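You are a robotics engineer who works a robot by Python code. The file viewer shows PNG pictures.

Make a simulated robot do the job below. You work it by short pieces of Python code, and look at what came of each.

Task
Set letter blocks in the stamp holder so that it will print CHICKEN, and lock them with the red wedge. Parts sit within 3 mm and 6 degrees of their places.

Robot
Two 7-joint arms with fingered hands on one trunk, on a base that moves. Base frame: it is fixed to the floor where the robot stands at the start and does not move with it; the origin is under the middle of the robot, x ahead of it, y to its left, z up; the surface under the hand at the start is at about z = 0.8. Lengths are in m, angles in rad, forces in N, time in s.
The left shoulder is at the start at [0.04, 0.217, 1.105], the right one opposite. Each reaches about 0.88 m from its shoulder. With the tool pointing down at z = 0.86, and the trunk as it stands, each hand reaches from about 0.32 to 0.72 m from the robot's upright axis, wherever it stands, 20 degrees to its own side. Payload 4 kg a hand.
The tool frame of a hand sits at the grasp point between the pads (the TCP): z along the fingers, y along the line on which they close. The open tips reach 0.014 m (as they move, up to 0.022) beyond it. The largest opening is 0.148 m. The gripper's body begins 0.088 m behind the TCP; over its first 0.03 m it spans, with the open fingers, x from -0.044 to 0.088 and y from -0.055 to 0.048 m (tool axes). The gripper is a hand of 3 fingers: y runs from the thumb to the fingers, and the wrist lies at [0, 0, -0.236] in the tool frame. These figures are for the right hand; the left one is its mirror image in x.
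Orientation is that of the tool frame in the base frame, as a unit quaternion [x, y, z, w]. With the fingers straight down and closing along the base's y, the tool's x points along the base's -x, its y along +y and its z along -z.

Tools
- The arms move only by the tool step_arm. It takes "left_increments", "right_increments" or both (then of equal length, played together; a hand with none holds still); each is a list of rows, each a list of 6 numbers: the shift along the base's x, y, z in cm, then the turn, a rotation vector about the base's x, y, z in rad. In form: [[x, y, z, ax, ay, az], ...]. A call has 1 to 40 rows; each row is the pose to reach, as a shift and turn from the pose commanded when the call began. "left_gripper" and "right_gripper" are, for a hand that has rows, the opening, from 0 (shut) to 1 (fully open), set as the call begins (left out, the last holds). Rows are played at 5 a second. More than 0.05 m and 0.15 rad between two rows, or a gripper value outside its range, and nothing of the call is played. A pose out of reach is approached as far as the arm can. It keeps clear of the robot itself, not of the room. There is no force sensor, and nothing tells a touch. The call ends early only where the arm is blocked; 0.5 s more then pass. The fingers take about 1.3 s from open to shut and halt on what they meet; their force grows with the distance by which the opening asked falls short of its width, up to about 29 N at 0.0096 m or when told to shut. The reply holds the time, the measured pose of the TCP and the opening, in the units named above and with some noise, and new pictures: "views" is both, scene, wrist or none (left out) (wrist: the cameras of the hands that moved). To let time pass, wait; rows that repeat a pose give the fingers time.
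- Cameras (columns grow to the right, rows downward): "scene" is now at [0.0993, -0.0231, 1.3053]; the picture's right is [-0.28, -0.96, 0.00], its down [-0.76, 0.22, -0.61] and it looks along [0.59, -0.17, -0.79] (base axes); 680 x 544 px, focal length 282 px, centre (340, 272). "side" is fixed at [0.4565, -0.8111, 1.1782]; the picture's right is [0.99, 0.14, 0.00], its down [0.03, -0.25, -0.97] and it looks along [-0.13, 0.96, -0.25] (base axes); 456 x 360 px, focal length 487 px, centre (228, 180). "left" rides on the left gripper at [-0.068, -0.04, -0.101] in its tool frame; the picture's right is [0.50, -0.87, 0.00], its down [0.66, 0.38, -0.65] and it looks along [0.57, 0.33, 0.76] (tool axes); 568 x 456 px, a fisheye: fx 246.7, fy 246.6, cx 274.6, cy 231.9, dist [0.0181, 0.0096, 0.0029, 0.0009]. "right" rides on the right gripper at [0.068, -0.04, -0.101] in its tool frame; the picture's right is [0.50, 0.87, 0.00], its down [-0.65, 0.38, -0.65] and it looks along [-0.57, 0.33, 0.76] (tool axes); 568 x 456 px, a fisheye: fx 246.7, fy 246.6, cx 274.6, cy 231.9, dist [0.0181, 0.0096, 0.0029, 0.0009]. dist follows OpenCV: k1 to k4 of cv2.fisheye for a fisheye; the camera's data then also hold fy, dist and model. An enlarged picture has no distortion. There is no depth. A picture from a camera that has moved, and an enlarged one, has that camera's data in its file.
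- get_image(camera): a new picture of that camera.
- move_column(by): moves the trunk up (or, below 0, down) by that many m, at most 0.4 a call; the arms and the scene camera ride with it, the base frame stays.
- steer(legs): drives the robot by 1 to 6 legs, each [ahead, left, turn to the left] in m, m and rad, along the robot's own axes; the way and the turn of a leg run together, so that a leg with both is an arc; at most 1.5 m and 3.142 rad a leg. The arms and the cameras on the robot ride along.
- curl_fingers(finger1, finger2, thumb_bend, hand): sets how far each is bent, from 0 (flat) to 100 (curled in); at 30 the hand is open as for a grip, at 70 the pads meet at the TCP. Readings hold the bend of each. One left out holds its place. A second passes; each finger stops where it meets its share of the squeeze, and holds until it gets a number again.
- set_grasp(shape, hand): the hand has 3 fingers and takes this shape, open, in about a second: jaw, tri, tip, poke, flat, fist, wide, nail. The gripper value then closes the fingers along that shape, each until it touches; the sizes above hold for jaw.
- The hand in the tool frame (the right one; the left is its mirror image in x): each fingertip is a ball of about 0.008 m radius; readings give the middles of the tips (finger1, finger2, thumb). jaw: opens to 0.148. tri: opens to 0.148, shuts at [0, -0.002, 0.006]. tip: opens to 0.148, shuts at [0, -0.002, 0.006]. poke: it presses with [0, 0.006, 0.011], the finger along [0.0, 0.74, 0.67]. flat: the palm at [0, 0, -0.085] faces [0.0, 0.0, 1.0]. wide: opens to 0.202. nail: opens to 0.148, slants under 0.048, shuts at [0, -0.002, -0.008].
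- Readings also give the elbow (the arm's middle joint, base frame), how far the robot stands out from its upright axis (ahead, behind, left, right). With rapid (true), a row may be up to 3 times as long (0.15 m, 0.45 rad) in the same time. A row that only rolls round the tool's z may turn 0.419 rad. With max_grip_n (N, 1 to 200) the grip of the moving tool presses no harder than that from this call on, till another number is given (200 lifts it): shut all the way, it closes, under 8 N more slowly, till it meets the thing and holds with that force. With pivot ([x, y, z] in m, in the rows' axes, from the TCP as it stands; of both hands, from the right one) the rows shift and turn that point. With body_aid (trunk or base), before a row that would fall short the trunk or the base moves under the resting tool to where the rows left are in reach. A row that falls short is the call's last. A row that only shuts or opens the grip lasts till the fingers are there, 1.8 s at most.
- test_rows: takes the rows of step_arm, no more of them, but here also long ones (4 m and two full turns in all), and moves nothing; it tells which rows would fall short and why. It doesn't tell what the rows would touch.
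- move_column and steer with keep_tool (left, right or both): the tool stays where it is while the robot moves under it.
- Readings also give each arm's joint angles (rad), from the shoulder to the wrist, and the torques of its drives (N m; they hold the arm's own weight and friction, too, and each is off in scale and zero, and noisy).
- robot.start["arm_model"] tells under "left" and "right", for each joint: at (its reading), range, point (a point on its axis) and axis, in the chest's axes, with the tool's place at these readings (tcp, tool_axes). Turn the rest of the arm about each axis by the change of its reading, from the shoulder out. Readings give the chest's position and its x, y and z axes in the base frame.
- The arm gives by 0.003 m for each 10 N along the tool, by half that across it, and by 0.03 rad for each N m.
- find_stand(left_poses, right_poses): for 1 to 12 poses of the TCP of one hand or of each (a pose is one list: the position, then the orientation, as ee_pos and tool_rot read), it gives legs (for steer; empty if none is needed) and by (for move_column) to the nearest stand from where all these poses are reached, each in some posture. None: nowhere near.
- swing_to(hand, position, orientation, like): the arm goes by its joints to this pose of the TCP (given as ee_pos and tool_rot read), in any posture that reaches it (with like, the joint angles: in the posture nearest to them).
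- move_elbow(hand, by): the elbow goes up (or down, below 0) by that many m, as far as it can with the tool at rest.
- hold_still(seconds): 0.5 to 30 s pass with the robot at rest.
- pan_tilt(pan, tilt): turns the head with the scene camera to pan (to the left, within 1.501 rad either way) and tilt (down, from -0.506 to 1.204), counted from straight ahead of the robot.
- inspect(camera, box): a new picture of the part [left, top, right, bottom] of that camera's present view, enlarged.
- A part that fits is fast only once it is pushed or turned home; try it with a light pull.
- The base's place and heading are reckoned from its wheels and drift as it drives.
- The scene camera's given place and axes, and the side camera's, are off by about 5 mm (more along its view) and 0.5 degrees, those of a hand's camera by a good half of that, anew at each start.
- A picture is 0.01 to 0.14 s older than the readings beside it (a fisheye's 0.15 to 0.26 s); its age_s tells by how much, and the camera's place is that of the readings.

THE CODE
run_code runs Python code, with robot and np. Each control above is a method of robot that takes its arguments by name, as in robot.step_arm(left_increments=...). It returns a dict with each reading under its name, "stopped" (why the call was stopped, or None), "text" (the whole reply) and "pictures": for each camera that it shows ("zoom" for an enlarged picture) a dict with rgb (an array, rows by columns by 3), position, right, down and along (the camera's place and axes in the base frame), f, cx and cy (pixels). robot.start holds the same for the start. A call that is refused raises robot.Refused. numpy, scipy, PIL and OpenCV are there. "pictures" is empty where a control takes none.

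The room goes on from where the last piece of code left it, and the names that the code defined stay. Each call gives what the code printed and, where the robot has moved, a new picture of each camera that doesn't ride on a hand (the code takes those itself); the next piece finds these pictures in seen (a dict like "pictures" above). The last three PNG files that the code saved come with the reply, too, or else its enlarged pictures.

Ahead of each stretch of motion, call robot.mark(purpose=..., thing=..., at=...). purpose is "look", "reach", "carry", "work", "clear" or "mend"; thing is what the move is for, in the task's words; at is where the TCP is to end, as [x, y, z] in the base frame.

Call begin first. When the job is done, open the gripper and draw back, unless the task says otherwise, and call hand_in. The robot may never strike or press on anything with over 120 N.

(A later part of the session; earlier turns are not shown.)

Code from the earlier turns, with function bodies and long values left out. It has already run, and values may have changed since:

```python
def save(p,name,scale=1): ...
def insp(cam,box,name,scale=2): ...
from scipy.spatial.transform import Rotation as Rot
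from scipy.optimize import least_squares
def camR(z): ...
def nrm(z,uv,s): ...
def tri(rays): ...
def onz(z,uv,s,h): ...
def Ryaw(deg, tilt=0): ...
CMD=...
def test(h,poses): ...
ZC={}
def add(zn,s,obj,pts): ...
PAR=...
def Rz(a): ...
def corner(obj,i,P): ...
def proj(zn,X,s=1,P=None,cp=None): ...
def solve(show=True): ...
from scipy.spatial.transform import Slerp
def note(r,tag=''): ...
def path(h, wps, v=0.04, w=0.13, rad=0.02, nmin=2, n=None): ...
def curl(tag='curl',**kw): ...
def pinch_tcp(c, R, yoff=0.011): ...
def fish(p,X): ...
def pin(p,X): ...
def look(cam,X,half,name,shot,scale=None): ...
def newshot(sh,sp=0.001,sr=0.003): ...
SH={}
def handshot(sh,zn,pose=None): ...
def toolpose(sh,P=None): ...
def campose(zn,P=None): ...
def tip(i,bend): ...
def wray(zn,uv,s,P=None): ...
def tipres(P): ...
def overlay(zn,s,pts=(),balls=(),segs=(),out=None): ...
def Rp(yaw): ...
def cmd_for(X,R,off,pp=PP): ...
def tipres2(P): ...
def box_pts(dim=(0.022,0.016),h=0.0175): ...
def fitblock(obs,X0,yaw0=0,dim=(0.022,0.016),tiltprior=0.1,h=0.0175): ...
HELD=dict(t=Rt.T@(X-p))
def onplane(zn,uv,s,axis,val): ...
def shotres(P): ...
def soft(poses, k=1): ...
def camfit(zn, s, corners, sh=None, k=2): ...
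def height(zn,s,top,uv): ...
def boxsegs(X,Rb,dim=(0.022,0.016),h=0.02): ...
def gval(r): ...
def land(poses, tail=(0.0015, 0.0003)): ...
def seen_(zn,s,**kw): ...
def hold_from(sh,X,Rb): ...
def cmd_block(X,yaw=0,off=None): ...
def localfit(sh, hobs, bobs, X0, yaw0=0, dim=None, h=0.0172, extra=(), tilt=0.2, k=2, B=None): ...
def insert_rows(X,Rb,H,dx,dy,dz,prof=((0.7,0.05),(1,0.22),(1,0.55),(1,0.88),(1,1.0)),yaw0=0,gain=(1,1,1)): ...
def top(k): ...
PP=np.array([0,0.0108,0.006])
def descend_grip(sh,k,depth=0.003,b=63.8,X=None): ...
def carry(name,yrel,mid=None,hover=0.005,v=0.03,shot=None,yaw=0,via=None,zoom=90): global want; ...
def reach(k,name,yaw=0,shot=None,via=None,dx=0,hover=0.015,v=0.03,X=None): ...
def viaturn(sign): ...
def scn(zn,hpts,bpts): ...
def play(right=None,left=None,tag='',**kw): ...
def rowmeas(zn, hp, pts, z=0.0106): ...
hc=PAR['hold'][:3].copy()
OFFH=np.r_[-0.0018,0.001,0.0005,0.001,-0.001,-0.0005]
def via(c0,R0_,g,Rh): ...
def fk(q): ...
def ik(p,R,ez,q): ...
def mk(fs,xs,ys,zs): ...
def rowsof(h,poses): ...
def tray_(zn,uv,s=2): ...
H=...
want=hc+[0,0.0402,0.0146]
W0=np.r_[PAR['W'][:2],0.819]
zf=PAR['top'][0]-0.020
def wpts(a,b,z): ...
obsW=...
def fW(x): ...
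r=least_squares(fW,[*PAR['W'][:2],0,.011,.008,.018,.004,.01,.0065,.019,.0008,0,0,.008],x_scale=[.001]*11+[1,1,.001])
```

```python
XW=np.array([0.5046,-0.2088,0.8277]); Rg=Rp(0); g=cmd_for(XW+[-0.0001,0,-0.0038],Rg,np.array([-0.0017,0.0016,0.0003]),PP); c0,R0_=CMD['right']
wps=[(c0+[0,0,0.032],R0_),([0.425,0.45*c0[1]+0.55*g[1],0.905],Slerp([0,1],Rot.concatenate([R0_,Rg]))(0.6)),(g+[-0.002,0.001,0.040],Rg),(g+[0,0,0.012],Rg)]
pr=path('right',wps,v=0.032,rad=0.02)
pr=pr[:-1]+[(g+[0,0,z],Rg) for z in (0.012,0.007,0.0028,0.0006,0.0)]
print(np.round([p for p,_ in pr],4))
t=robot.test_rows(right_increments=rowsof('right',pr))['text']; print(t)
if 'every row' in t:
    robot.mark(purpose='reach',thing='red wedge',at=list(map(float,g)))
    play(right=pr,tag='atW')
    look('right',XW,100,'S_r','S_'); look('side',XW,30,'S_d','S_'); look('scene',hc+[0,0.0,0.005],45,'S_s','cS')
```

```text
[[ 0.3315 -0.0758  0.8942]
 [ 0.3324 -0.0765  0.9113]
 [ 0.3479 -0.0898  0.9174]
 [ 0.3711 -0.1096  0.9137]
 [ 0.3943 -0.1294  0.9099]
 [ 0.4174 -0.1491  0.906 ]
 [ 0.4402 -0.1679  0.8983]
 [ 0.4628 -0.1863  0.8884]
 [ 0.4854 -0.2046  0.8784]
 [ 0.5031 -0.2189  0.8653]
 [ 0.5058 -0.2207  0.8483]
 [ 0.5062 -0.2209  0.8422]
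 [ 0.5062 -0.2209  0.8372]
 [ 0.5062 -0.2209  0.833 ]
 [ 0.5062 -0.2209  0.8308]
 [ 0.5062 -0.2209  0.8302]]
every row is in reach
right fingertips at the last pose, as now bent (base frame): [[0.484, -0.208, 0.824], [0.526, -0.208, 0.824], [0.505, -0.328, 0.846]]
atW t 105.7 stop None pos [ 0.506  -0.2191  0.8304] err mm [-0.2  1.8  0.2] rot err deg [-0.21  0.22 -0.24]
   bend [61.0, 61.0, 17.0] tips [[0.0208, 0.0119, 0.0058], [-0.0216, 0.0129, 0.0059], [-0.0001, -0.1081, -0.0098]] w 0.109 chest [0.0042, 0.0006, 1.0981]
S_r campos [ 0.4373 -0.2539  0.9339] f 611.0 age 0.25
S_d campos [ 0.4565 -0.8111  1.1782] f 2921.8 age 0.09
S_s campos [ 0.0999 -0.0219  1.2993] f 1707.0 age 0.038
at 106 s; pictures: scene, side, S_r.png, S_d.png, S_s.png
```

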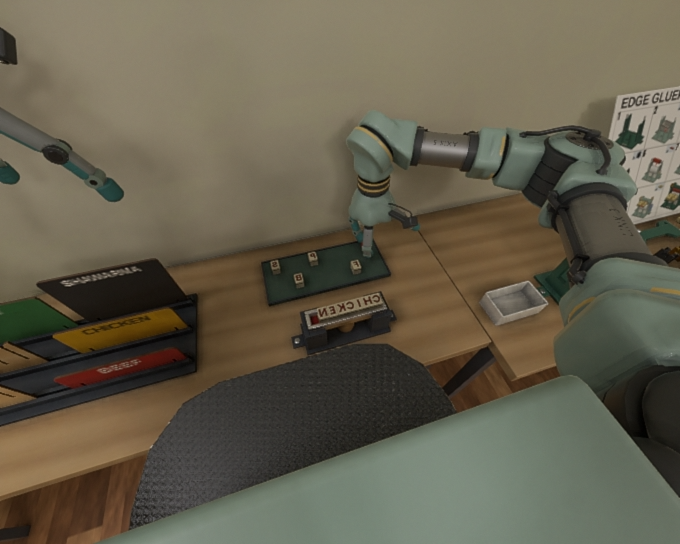

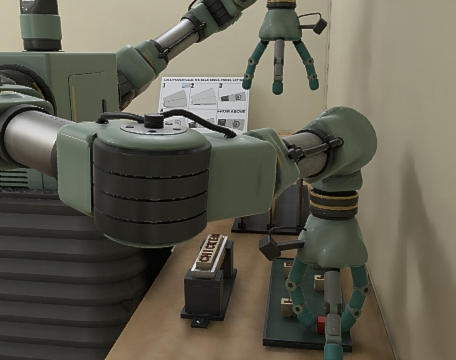

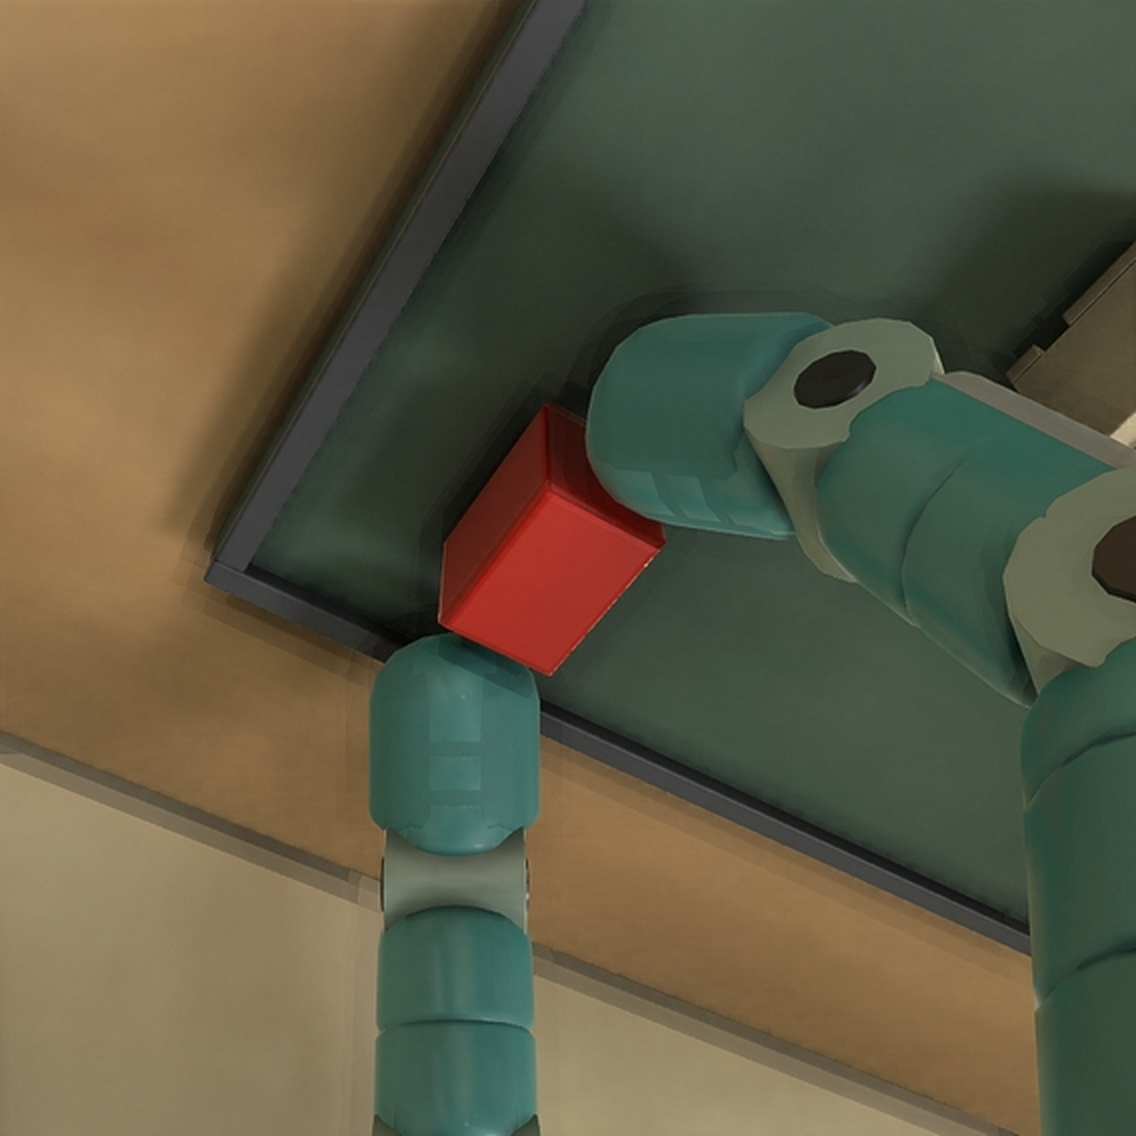

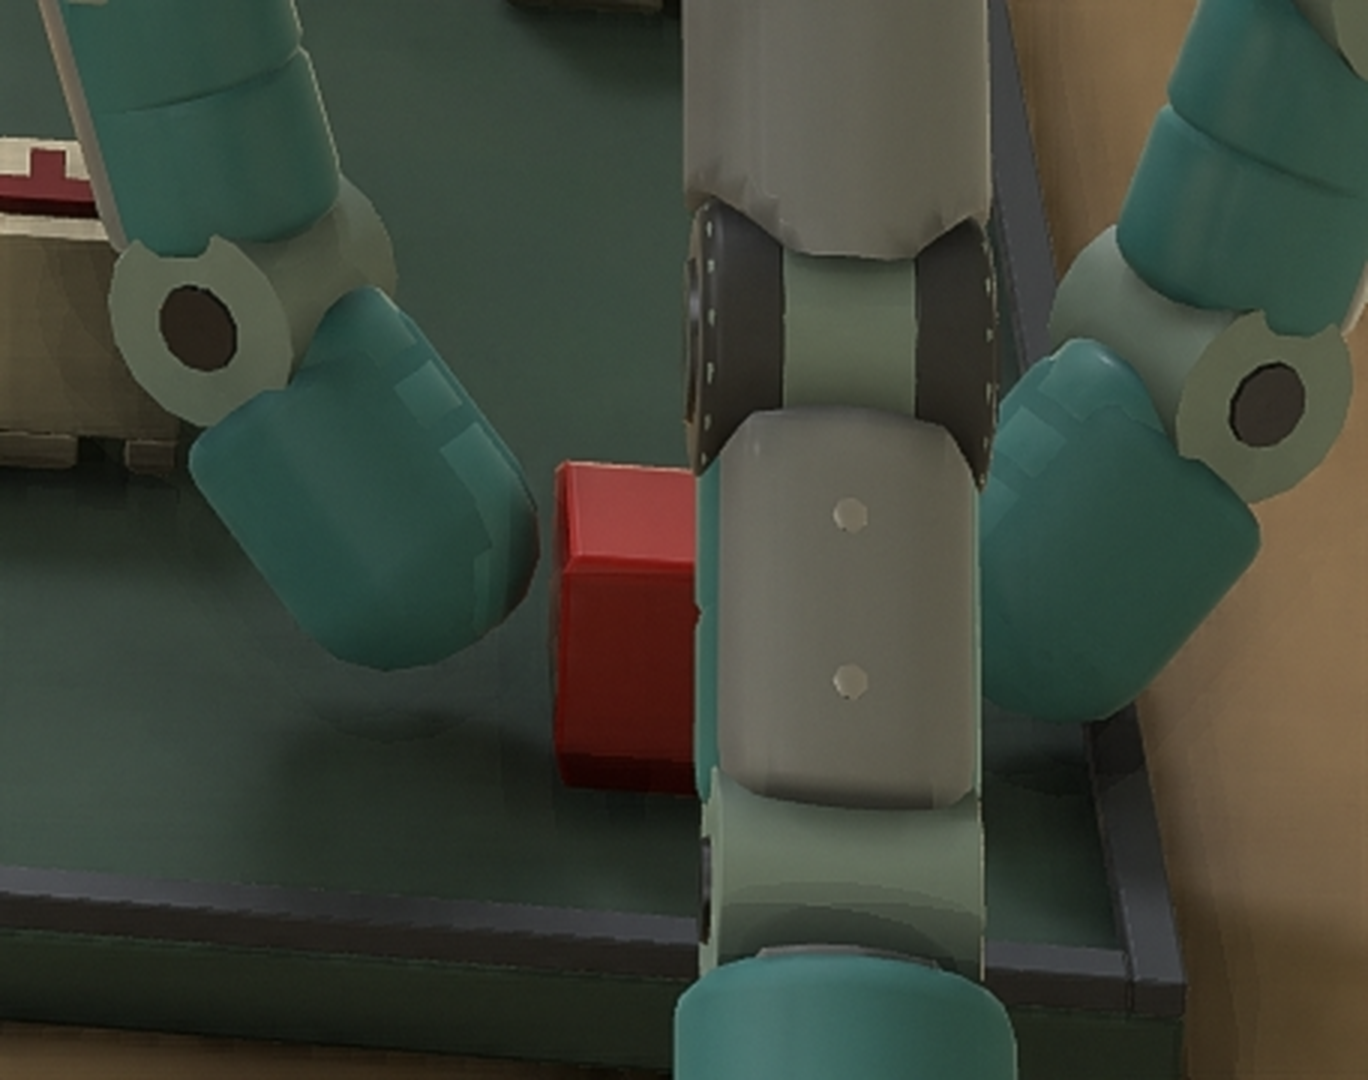

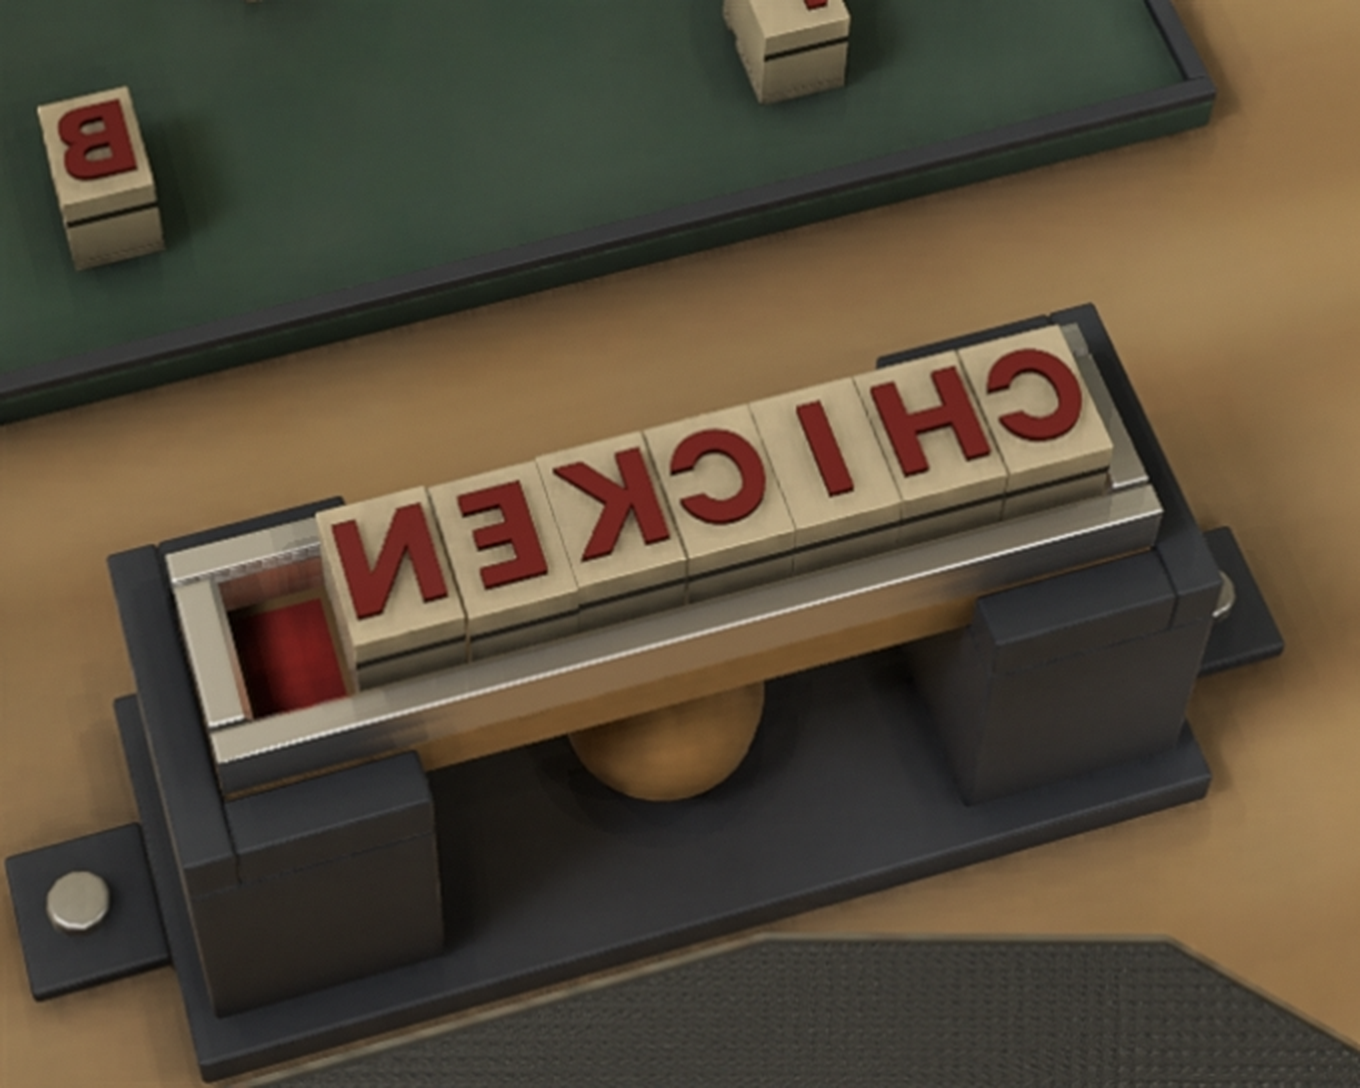

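```python
def wedgeB(a=0.01095,b=0.0075):
    return np.vstack([wpts(a,b,-0.001),wpts(a,b,-0.0158),wpts(a-0.001,b-0.0016,-0.0197),wpts(a-0.0008,b-0.0008,0)])
def fitW(zn,s,pts,X0,free_b=True):
    cp=campose(zn)
    def f(x):
        B=wedgeB(b=x[4]); o=[]
        for i,uv in pts.items(): o+=list((proj(zn,x[:3]+Rz(x[3])@B[i],s,cp=cp)-uv)/2)
        return np.r_[o,(x[2]-X0[2])/0.0012]
    r=least_squares(f,np.r_[X0,0,0.0075],x_scale=0.001); print('W',r.x,'res',(r.fun*2).round(0)); return r.x
handshot('S_','S_r')
PAR['T_S_']=np.mean(SH['S_']['meas'],0); print(PAR['T_S_'])
xw=fitW('S_r',2,{0:(551,675),1:(439,622),2:(549,482),3:(666,541),6:(546,404),5:(443,545)},XW)
p,Rt=toolpose('S_'); print('W top in tool',(Rt.T@(xw[:3]-p)*1000).round(2),'pinch minus top',((p+Rt@PP-xw[:3])*1000).round(2))
rowmeas('S_s',{0:(166,555),1:(1078,324),2:(1162,511),3:(219,763)},dict(NFL=(316,514),NNL=(355,647),NFR=(425,486),EFR=(536,459),KFR=(642,431),CFR=(749,404),IFR=(854,377),HFR=(958,351),C1FR=(1060,325),C1NR=(1113,449)))
look('right',XW,36,'S2_r','S_')
```

```text
[-0.0004  0.0014  0.0005 -0.004   0.0046 -0.0035]
W [ 0.5043 -0.2088  0.8283 -0.0031  0.0073] res [-1.  0.  0.  1. -1. -2.  0.  1. -0.  2.  2. -1.  1.]
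W top in tool [ 1.56 10.77  1.81] pinch minus top [ 1.54 -0.22 -4.19]
holder shift [ 0.216  -0.1637 -4.5231] res [ 1.  0. -2. -0.  1.  1.  0. -1.]
NFL [11.3 48.8]; NNL [-10.7  48.6]; NFR [11.4 32.8]; EFR [11.2 16.4]; KFR [11.3  0.5]; CFR [ 11.3 -15.7]; IFR [ 11.4 -31.9]; HFR [ 11.3 -48. ]; C1FR [ 11.3 -64. ]; C1NR [-10.8 -63.5]; 
S2_r campos [ 0.4373 -0.2539  0.9339] f 1900.2 age 0.25
at 106 s; pictures: S2_r.png
```

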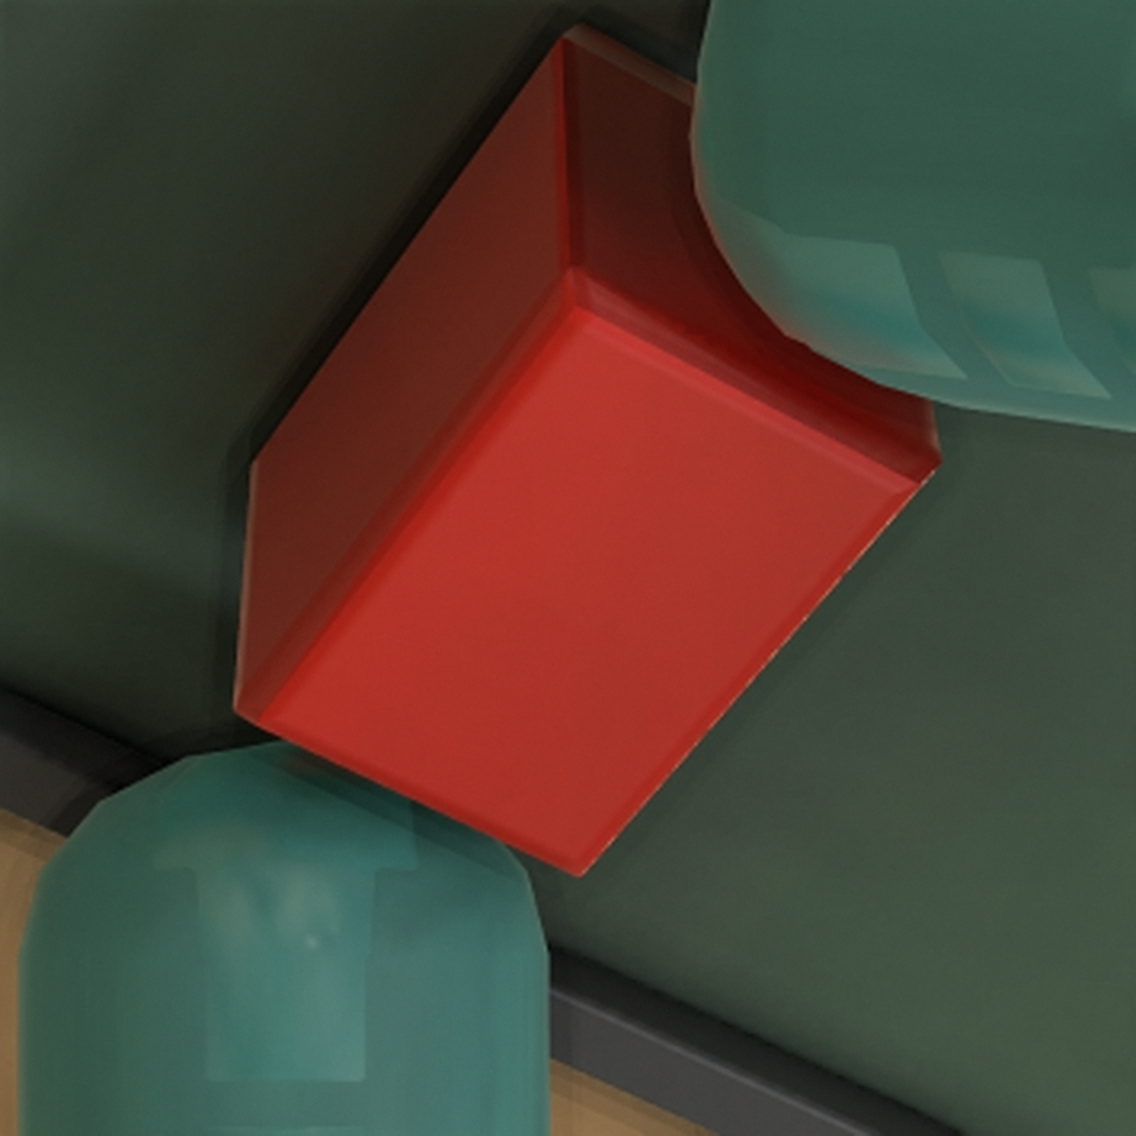

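```python
curl(finger1=63.9,finger2=63.9)
look('right',XW,60,'T_r','T_'); look('side',XW,30,'T_d','T_')
```

```text
curl t 106.7 stop None pos [ 0.5064 -0.2187  0.8315] err mm [0.2 2.2 1.3] rot err deg [-0.21  0.23 -0.01]
   bend [62.0, 63.0, 17.0] tips [[0.0194, 0.011, 0.0065], [-0.0188, 0.0104, 0.0065], [-0.0001, -0.1081, -0.0098]] w 0.1073 chest [0.0042, 0.0006, 1.0981]
T_r campos [ 0.4372 -0.2546  0.9337] f 1105.3 age 0.25
T_d campos [ 0.4565 -0.8111  1.1782] f 2921.8 age 0.09
at 107 s; pictures: scene, side, T_r.png, T_d.png
```

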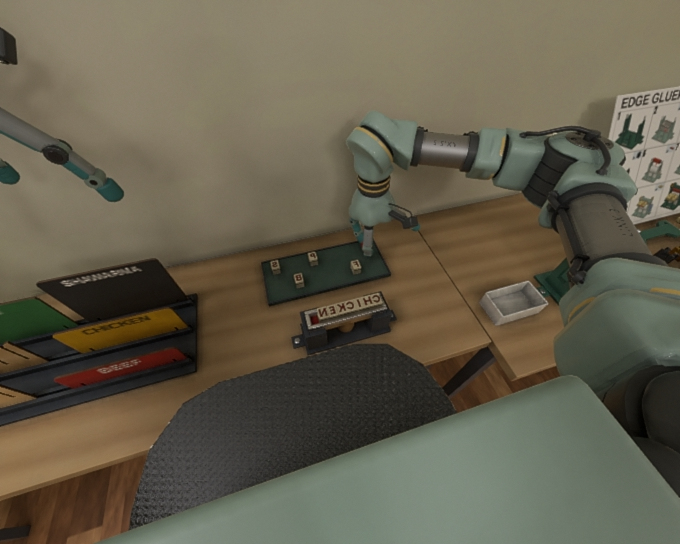

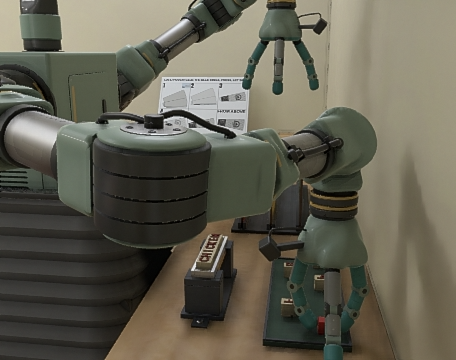

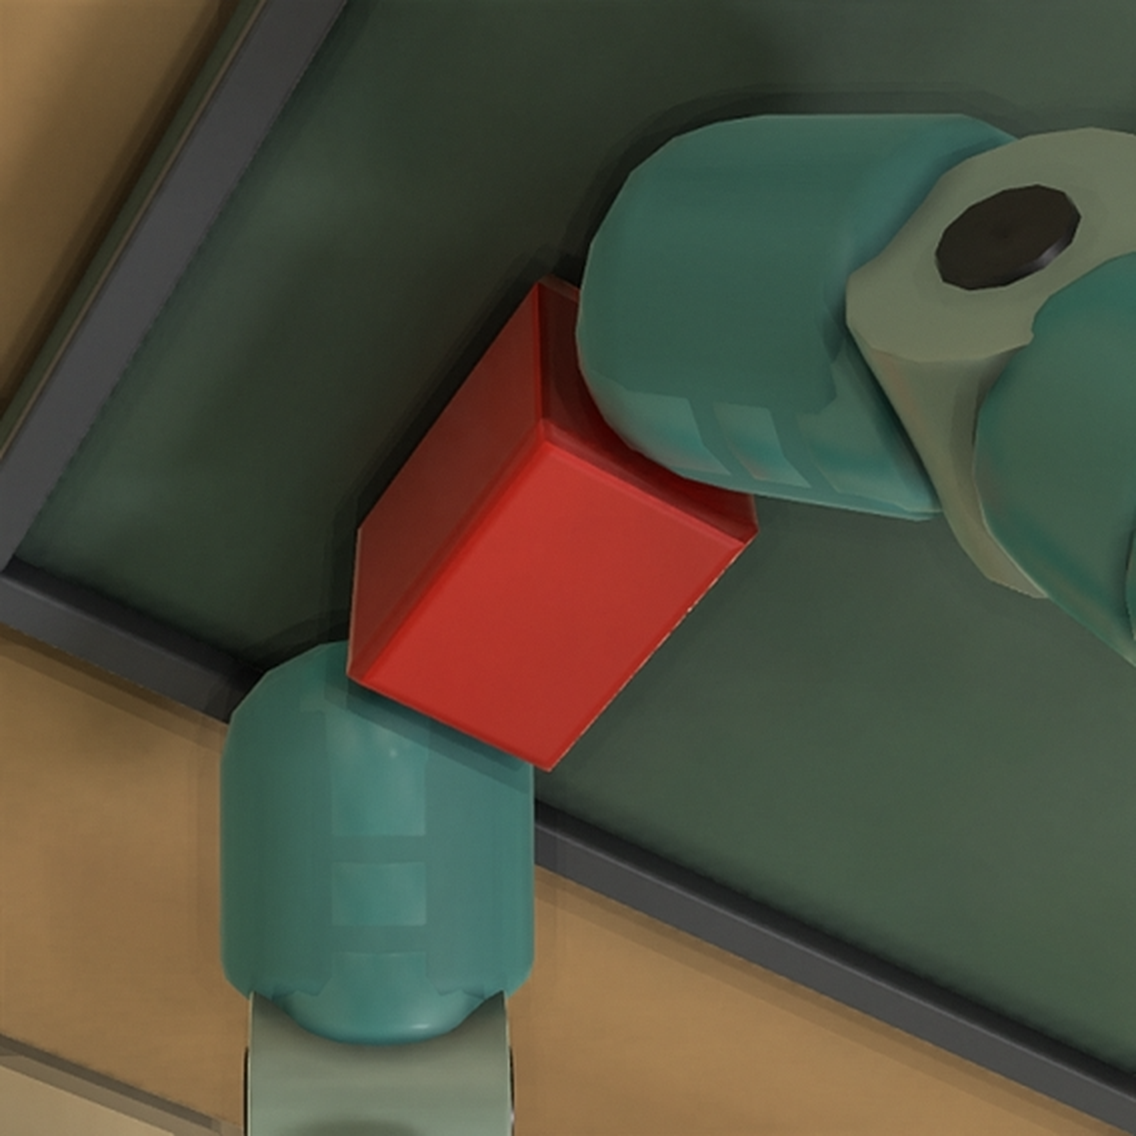

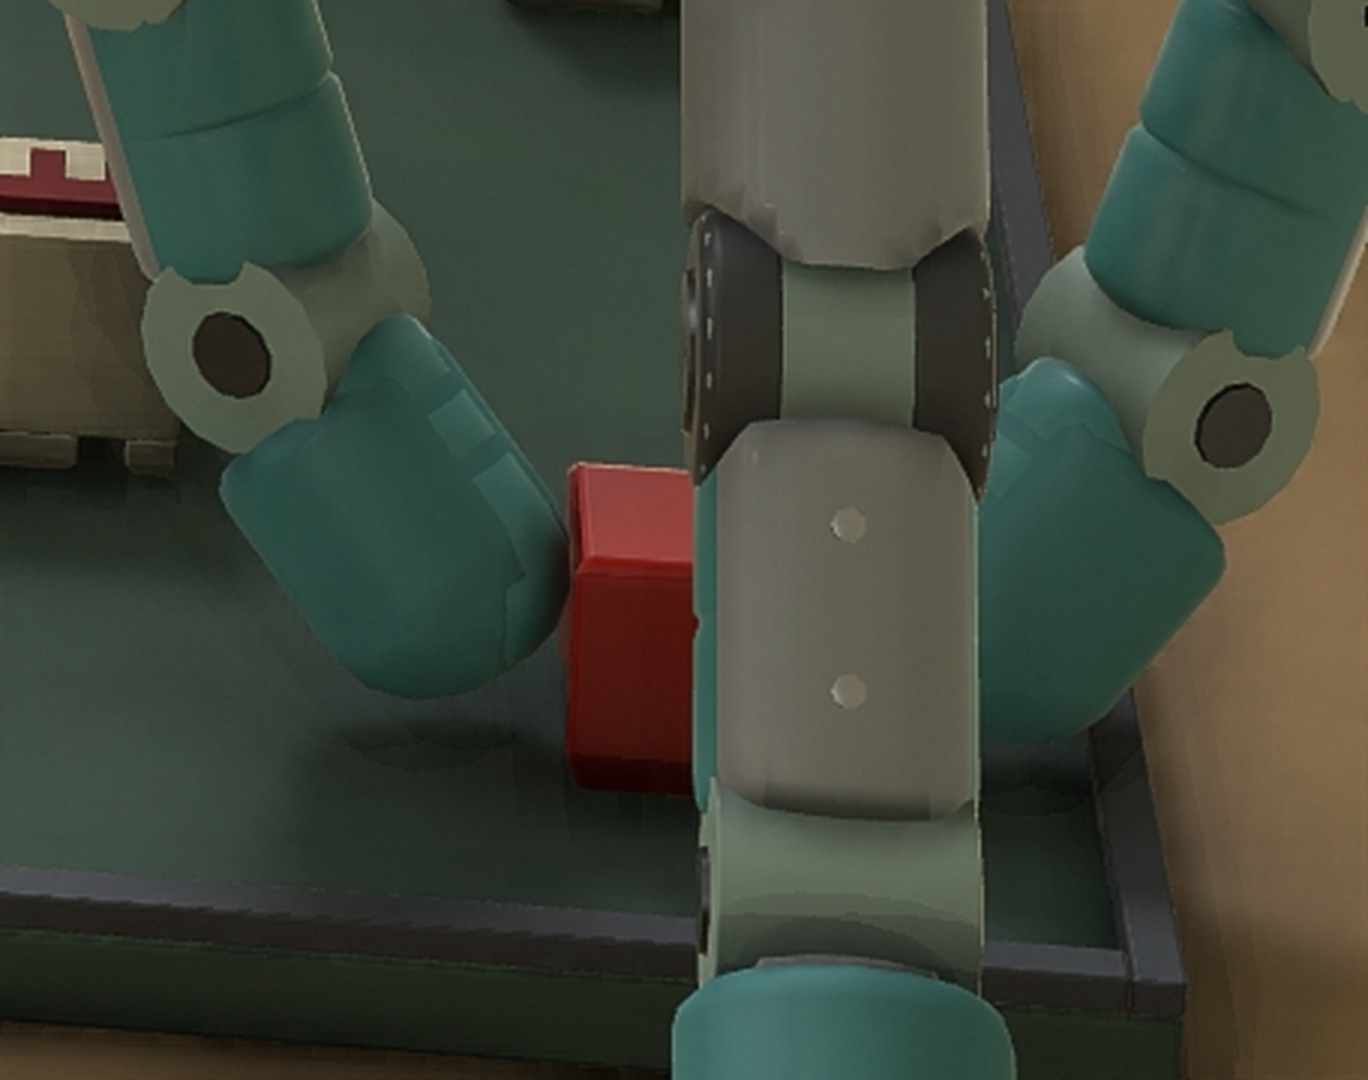

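```python
handshot('T_','T_r'); PAR['T_T_']=np.mean(SH['T_']['meas']+SH['S_']['meas'],0)
xw=fitW('T_r',2,{0:(550,771),1:(346,674),2:(543,425),3:(759,529),6:(538,284),5:(358,530)},XW)
hold_from('T_',xw[:3],Rot.from_rotvec([0,0,xw[3]])); print(HELD['t']*1000, np.degrees(HELD['R'].as_rotvec()))
want=hc+[0,0.0572,0.025]; g,Rh=cmd_block(want,0,OFFH); c0,R0_=CMD['right']
def viaW(c0,R0_,g,Rh): return [(c0+[0,0,0.035],R0_),([0.395,g[1]-0.025,0.920],Slerp([0,1],Rot.concatenate([R0_,Rh]))(0.7)),(g+[0.002,0,0.024],Rh),(g,Rh)]
pr=land(path('right',viaW(c0,R0_,g,Rh),v=0.03,rad=0.018)); print(np.round([(p-g)*1000 for p,_ in pr],1), np.degrees((Rh*Rp(0).inv()).as_rotvec()))
```

```text
W [ 0.5058 -0.2086  0.8287 -0.0011  0.0074] res [-0. -1.  1.  1. -1. -5. -1.  4.  0.  1.  1.  1.  2.]
[ 0.0694 11.0858  1.6334] [  0.054  179.6698  -5.0488]
[[ 174.6 -163.1  -62. ]
 [ 174.3 -162.7  -44.6]
 [ 164.5 -150.5  -27.9]
 [ 146.8 -128.5  -19.2]
 [ 129.  -106.5  -10.4]
 [ 111.3  -84.4   -1.7]
 [  93.5  -62.4    7.1]
 [  75.8  -40.4   15.8]
 [  54.7  -22.    21.9]
 [  27.7  -10.5   23.1]
 [   4.3   -1.1   20.7]
 [   0.5    0.     5.9]
 [   0.1    0.     1.5]
 [   0.     0.     0.3]
 [   0.     0.     0. ]] [-0.2766  0.3155 -0.0126]
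at 107 s; pictures: none, as the robot has not moved
```

```python
pr=pr[:10]+[(g+np.array(d)/1000,Rh) for d in ((6,-1.5,21.5),(1,0,13.5),(0.2,0,5.5),(0,0,1.4),(0,0,0.25),(0,0,0))]
t=robot.test_rows(right_increments=rowsof('right',pr+[(g-[0,0,0.014],Rh)]))['text']; print(t)
if 'every row' in t:
    robot.mark(purpose='carry',thing='red wedge',at=list(map(float,g-[0,0,0.010])))
    play(right=pr,tag='hoverW')
    look('right',want-[0,0,0.012],80,'U_r','U_'); look('side',want-[0,0,0.014],24,'U_d','U_'); look('scene',want-[0,0,0.012],26,'U_s','cU')
```

```text
every row is in reach
right fingertips at the last pose, as now bent (base frame): [[0.311, -0.046, 0.877], [0.349, -0.047, 0.878], [0.33, -0.164, 0.901]]
hoverW t 110.2 stop None pos [ 0.3298 -0.0585  0.8969] err mm [-1.8 -0.7 -1.2] rot err deg [ 0.07 -0.2   0.12]
   bend [62.0, 63.0, 17.0] tips [[0.0194, 0.011, 0.0065], [-0.0188, 0.0104, 0.0065], [-0.0001, -0.1081, -0.0098]] w 0.1073 chest [0.0042, -0.0002, 1.0989]
U_r campos [ 0.2615 -0.0922  1.0021] f 797.0 age 0.252
U_d campos [ 0.4565 -0.8111  1.1782] f 3652.3 age 0.059
U_s campos [ 0.0996 -0.0209  1.2993] f 2954.4 age 0.04
at 110 s; pictures: scene, side, U_r.png, U_d.png, U_s.png
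```

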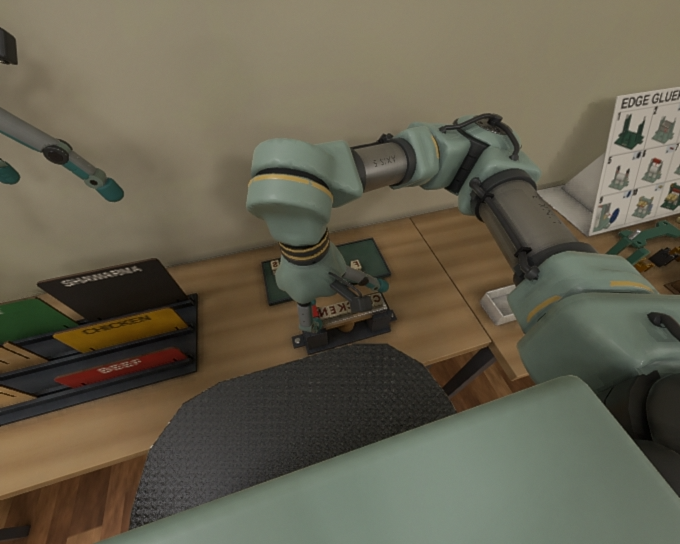

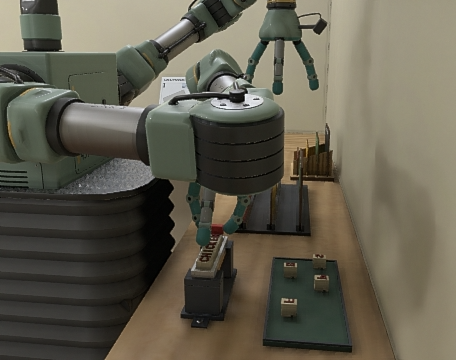

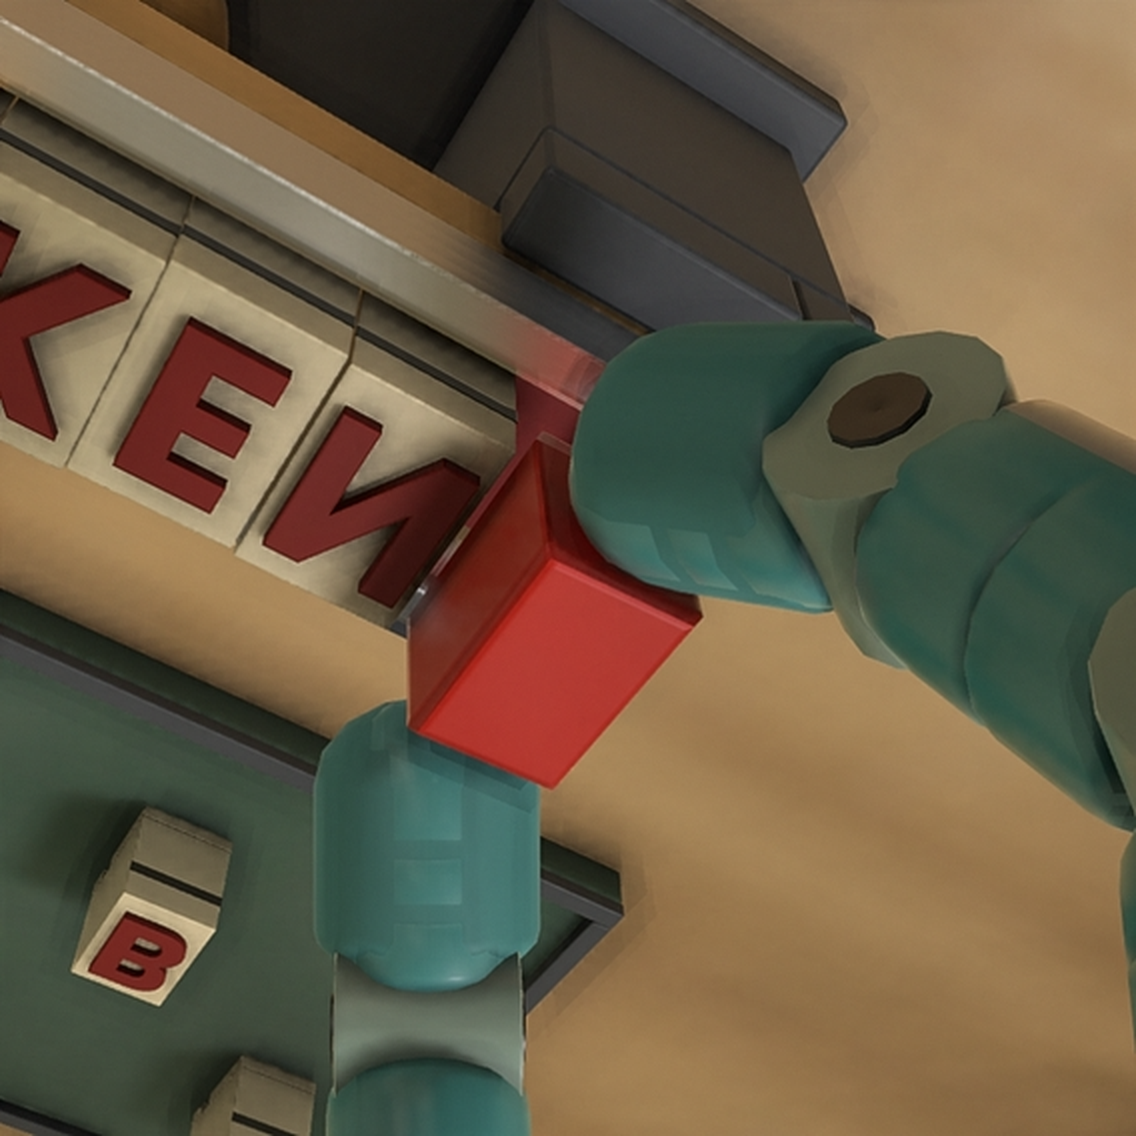

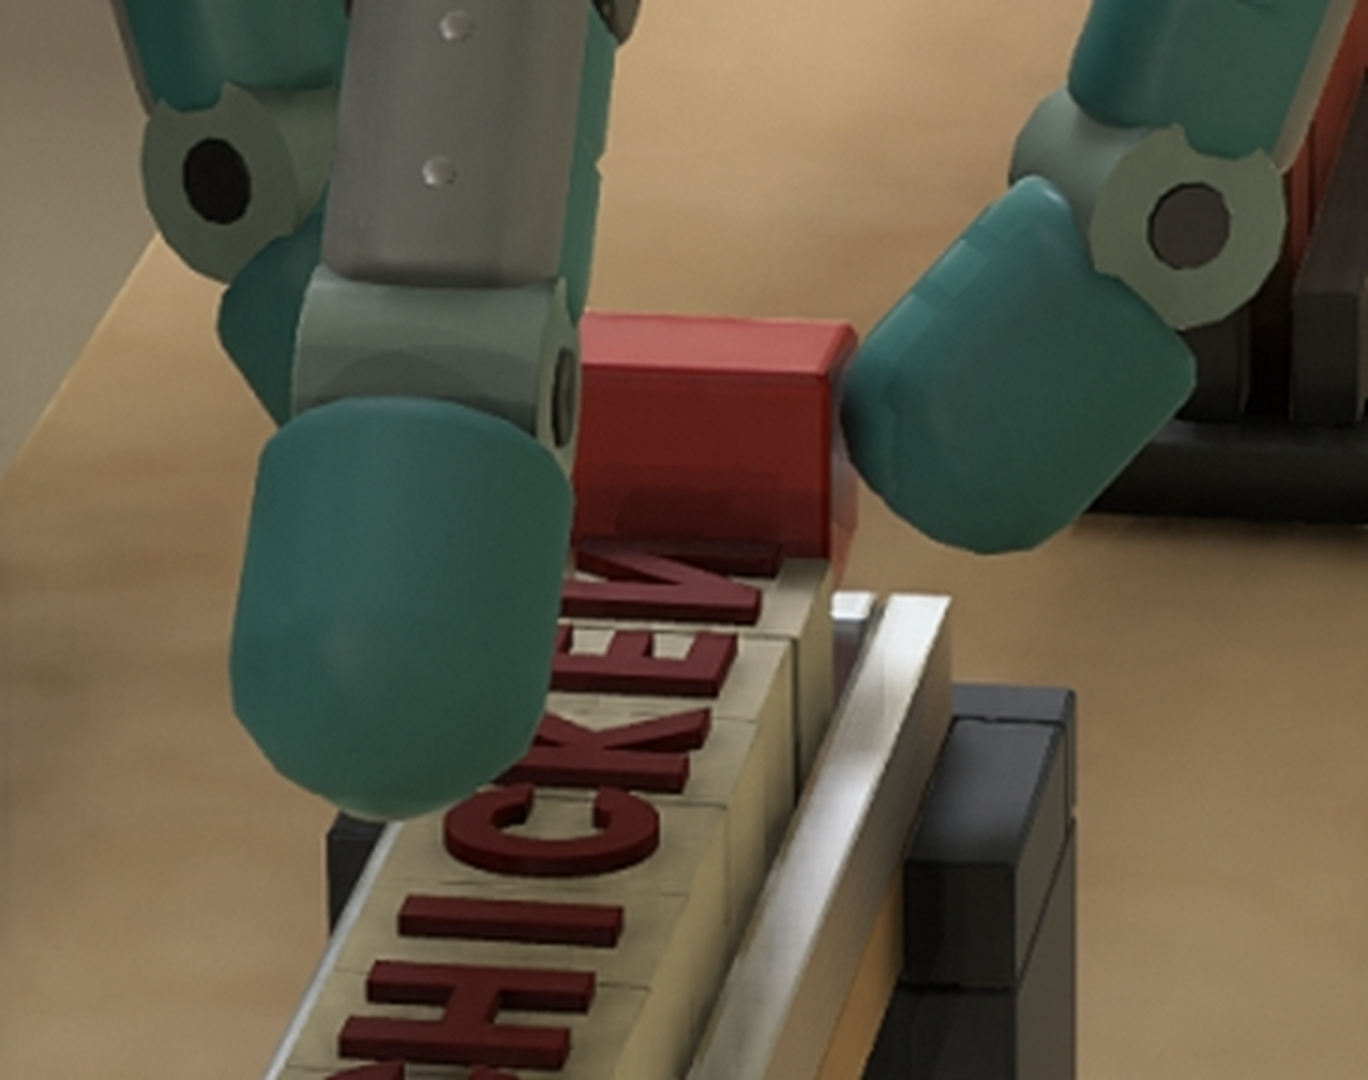

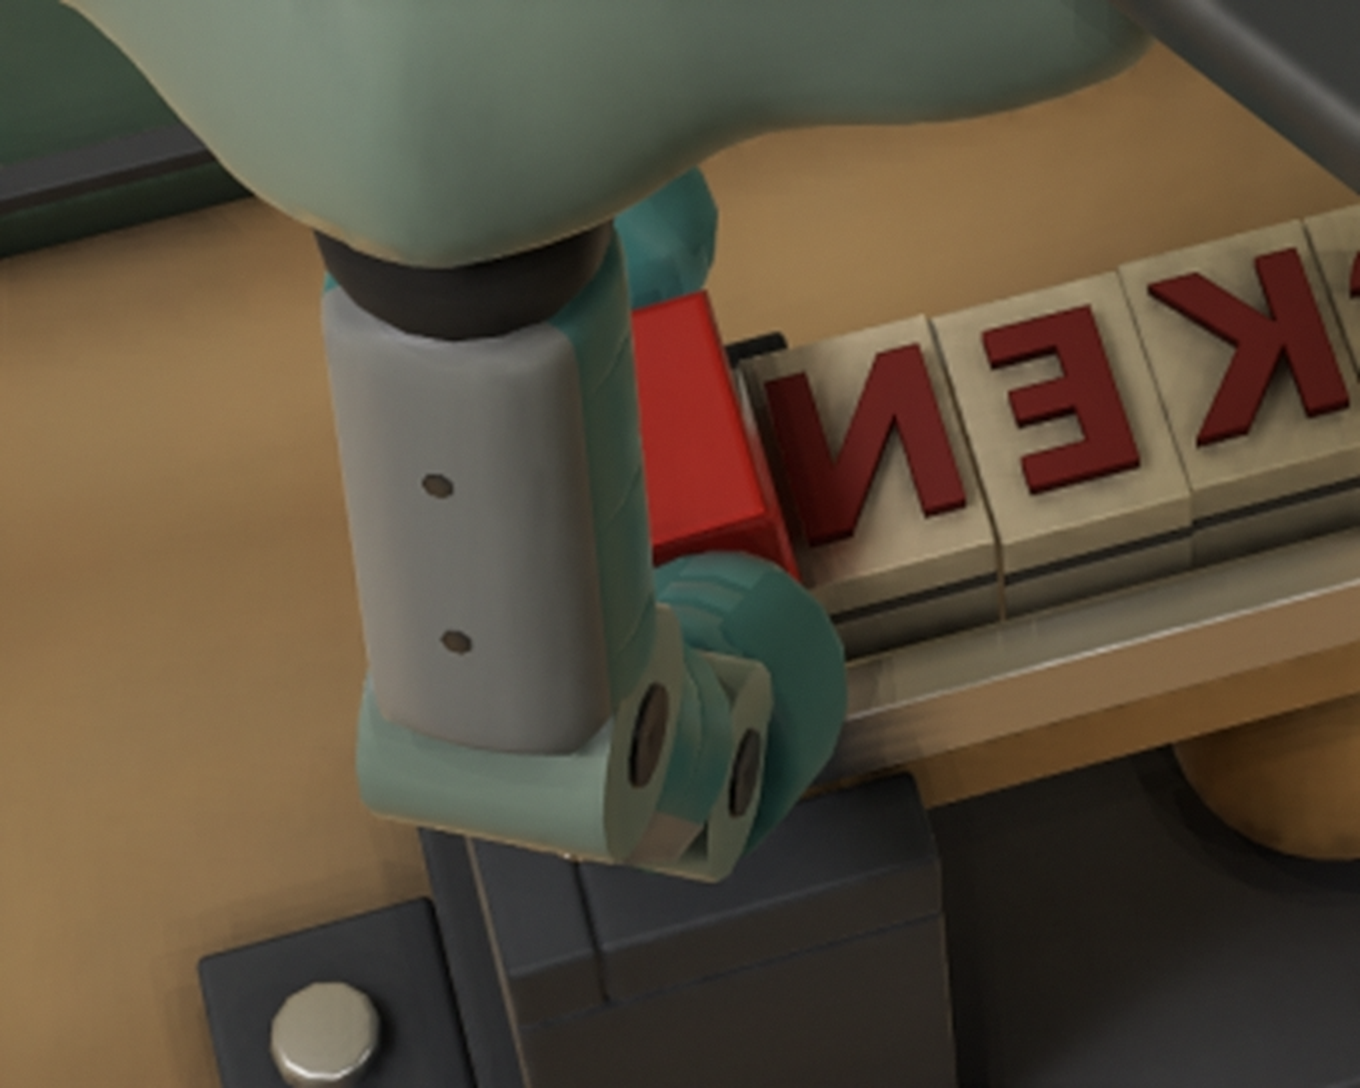

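```python
REF=dict(NFR=(11.1,32.8,10.7),NNR=(-10.8,32.7,10.7),NNL=(-10.8,48.6,10.7),NFL=(11.1,48.7,10.7),EFR=(10.75,16.5,10.7),ENR=(-11.15,16.4,10.7),HFL=(17.1,70.2,0),HNL=(-17.0,70.2,0))
H0=PAR['hold']+[-0.0001,-0.0003,0,0.0005]
def wfit(sh,refs,wobs,X0,extra=()):
    zr=[zn for zn in ZC if ZC[zn]==('right',sh)]
    if sh not in SH: handshot(sh,zr[0])
    t0=np.mean(SH[sh]['meas'],0); B=wedgeB(b=0.0074); fixed=[zn for zn,_,_ in refs if ZC[zn][0]!='right']
    def f(x):
        P=dict(PAR); P['T_'+sh]=x[:6]; cps={zn:campose(zn,P) for zn in {o[0] for o in list(refs)+list(wobs)+list(extra)}}; o=[]
        shf={zn:x[12+2*j:14+2*j] for j,zn in enumerate(fixed)}
        for zn,s,pts in refs:
            for n,uv in pts.items(): o+=list((proj(zn,H0[:3]+Rz(H0[3])@(np.array(REF[n])/1000),s,cp=cps[zn])+shf.get(zn,0)-uv)/2)
        for zn,s,obj,pts in extra:
            for i,uv in pts.items(): o+=list((proj(zn,corner(obj,i,P),s,cp=cps[zn])-uv)/3)
        Rb=Rot.from_rotvec(x[9:12]).as_matrix()
        for zn,s,pts in wobs:
            for i,uv in pts.items(): o+=list((proj(zn,x[6:9]+Rb@B[i],s,cp=cps[zn])+shf.get(zn,0)-uv)/2)
        return np.r_[o,(x[:6]-t0)/np.array([.0012]*3+[.003]*3),x[9:11]/0.15,x[12:]/15]
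    n=2*len(fixed)
    r=least_squares(f,np.r_[t0,X0,0,0,0,np.zeros(n)],x_scale=[0.001]*12+[1]*n,loss='soft_l1',f_scale=2.); x=r.x
    PAR['T_'+sh]=x[:6].copy(); X=x[6:9]; Rb=Rot.from_rotvec(x[9:12]); rl=lambda q:Rz(-H0[3])@(q-H0[:3])
    print('T',x[:6],'shift',x[12:].round(1),'res',(r.fun[:-8-n]*2).round(0))
    print('top',(rl(X)*1000).round(2),'foot',(rl(X+Rb.apply([0,0,-0.0197]))*1000).round(2),'rot',np.degrees(x[9:12]).round(1))
    p,Rt=toolpose(sh); print('in tool',(Rt.T@(X-p)*1000).round(2),'pinch',(rl(p+Rt@PP)*1000).round(2))
    return X,Rb,rl(X),rl(X+Rb.apply([0,0,-0.0197]))
X,Rb,rel,foot=wfit('U_',[('U_r',2,dict(NFR=(236,548),NNR=(351,361),NNL=(516,450),NFL=(392,628),EFR=(68,465),ENR=(170,260))),('U_d',3,dict(NFL=(830,560),NFR=(793,637),HFL=(950,598))),('U_s',2,dict(NFR=(922,315),NNR=(995,545),NNL=(806,590),NFL=(745,361),EFR=(1117,269)))],
 [('U_r',2,{0:(552,789),1:(407,725),2:(549,545),3:(703,617),6:(539,441),5:(410,624)}),('U_d',3,{1:(829,384),0:(858,338),4:(856,525)}),('U_s',2,{13:(704,290),14:(765,513)})],want,extra=[('U_r',2,'B',{0:(161,1005),1:(72,971),2:(124,893),3:(217,930)})])
```

```text
T [-0.0026  0.0012  0.0002  0.001  -0.0032 -0.0023] shift [ 3.2 -0.7 -1.8 -6.7] res [ 1.  5.  3. -1.  5.  0.  2.  1. -1.  1.  1. -3. -1.  2.  4.  3.  0. -2.  5. -1.  5. -5.  2.  1. -5.  1.  2. -1. -0.  1. -0.  0.  0. -0. -0.  0. -0. -1. -0.
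  1. -1. -1. -1.  2. -4.  0. -4. -6. -2.  5. -1. -4.  1. -2. -5.  5. -5. -1.]
top [-0.2  58.15 24.07] foot [-0.2  56.81  4.42] rot [-3.9 -0.  -0.4]
in tool [-0.28 11.63  2.37] pinch [-0.49 57.12 20.5 ]
at 110 s; pictures: none, as the robot has not moved
```

```python
rows=insert_rows(X,Rb,H0,0.0001,-0.0004,-0.0088,prof=((0.6,0.1),(1,0.32),(1,0.6),(1,0.85),(1,0.97),(1,1.0)),gain=(0.65,0.5,0.8))
print(np.round(rowsof('right',rows),3))
play(right=rows,tag='insW')
want=hc+[0,0.0563,0.015]
look('right',want-[0,0,0.004],70,'V_r','V_'); look('side',want-[0,0,0.006],24,'V_d','V_'); look('scene',want-[0,0,0.004],26,'V_s','cV')
```

```text
[[ 0.01  -0.084 -0.116  0.026  0.     0.004]
 [ 0.017 -0.14  -0.329  0.044  0.     0.006]
 [ 0.017 -0.14  -0.576  0.044  0.     0.006]
 [ 0.017 -0.14  -0.796  0.044  0.     0.006]
 [ 0.017 -0.14  -0.901  0.044  0.     0.006]
 [ 0.017 -0.14  -0.928  0.044  0.     0.006]]
insW t 111.6 stop None pos [ 0.3299 -0.058   0.8889] err mm [-1.9  1.2  0.1] rot err deg [0.18 0.14 0.11]
   bend [62.0, 63.0, 17.0] tips [[0.0194, 0.011, 0.0065], [-0.0188, 0.0104, 0.0065], [-0.0001, -0.1081, -0.0098]] w 0.1073 chest [0.0042, -0.0003, 1.0989]
V_r campos [ 0.2633 -0.098   0.9914] f 931.2 age 0.253
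V_d campos [ 0.4565 -0.8111  1.1782] f 3652.3 age 0.059
V_s campos [ 0.0996 -0.021   1.2993] f 2954.4 age 0.04
at 112 s; pictures: scene, side, V_r.png, V_d.png, V_s.png
```

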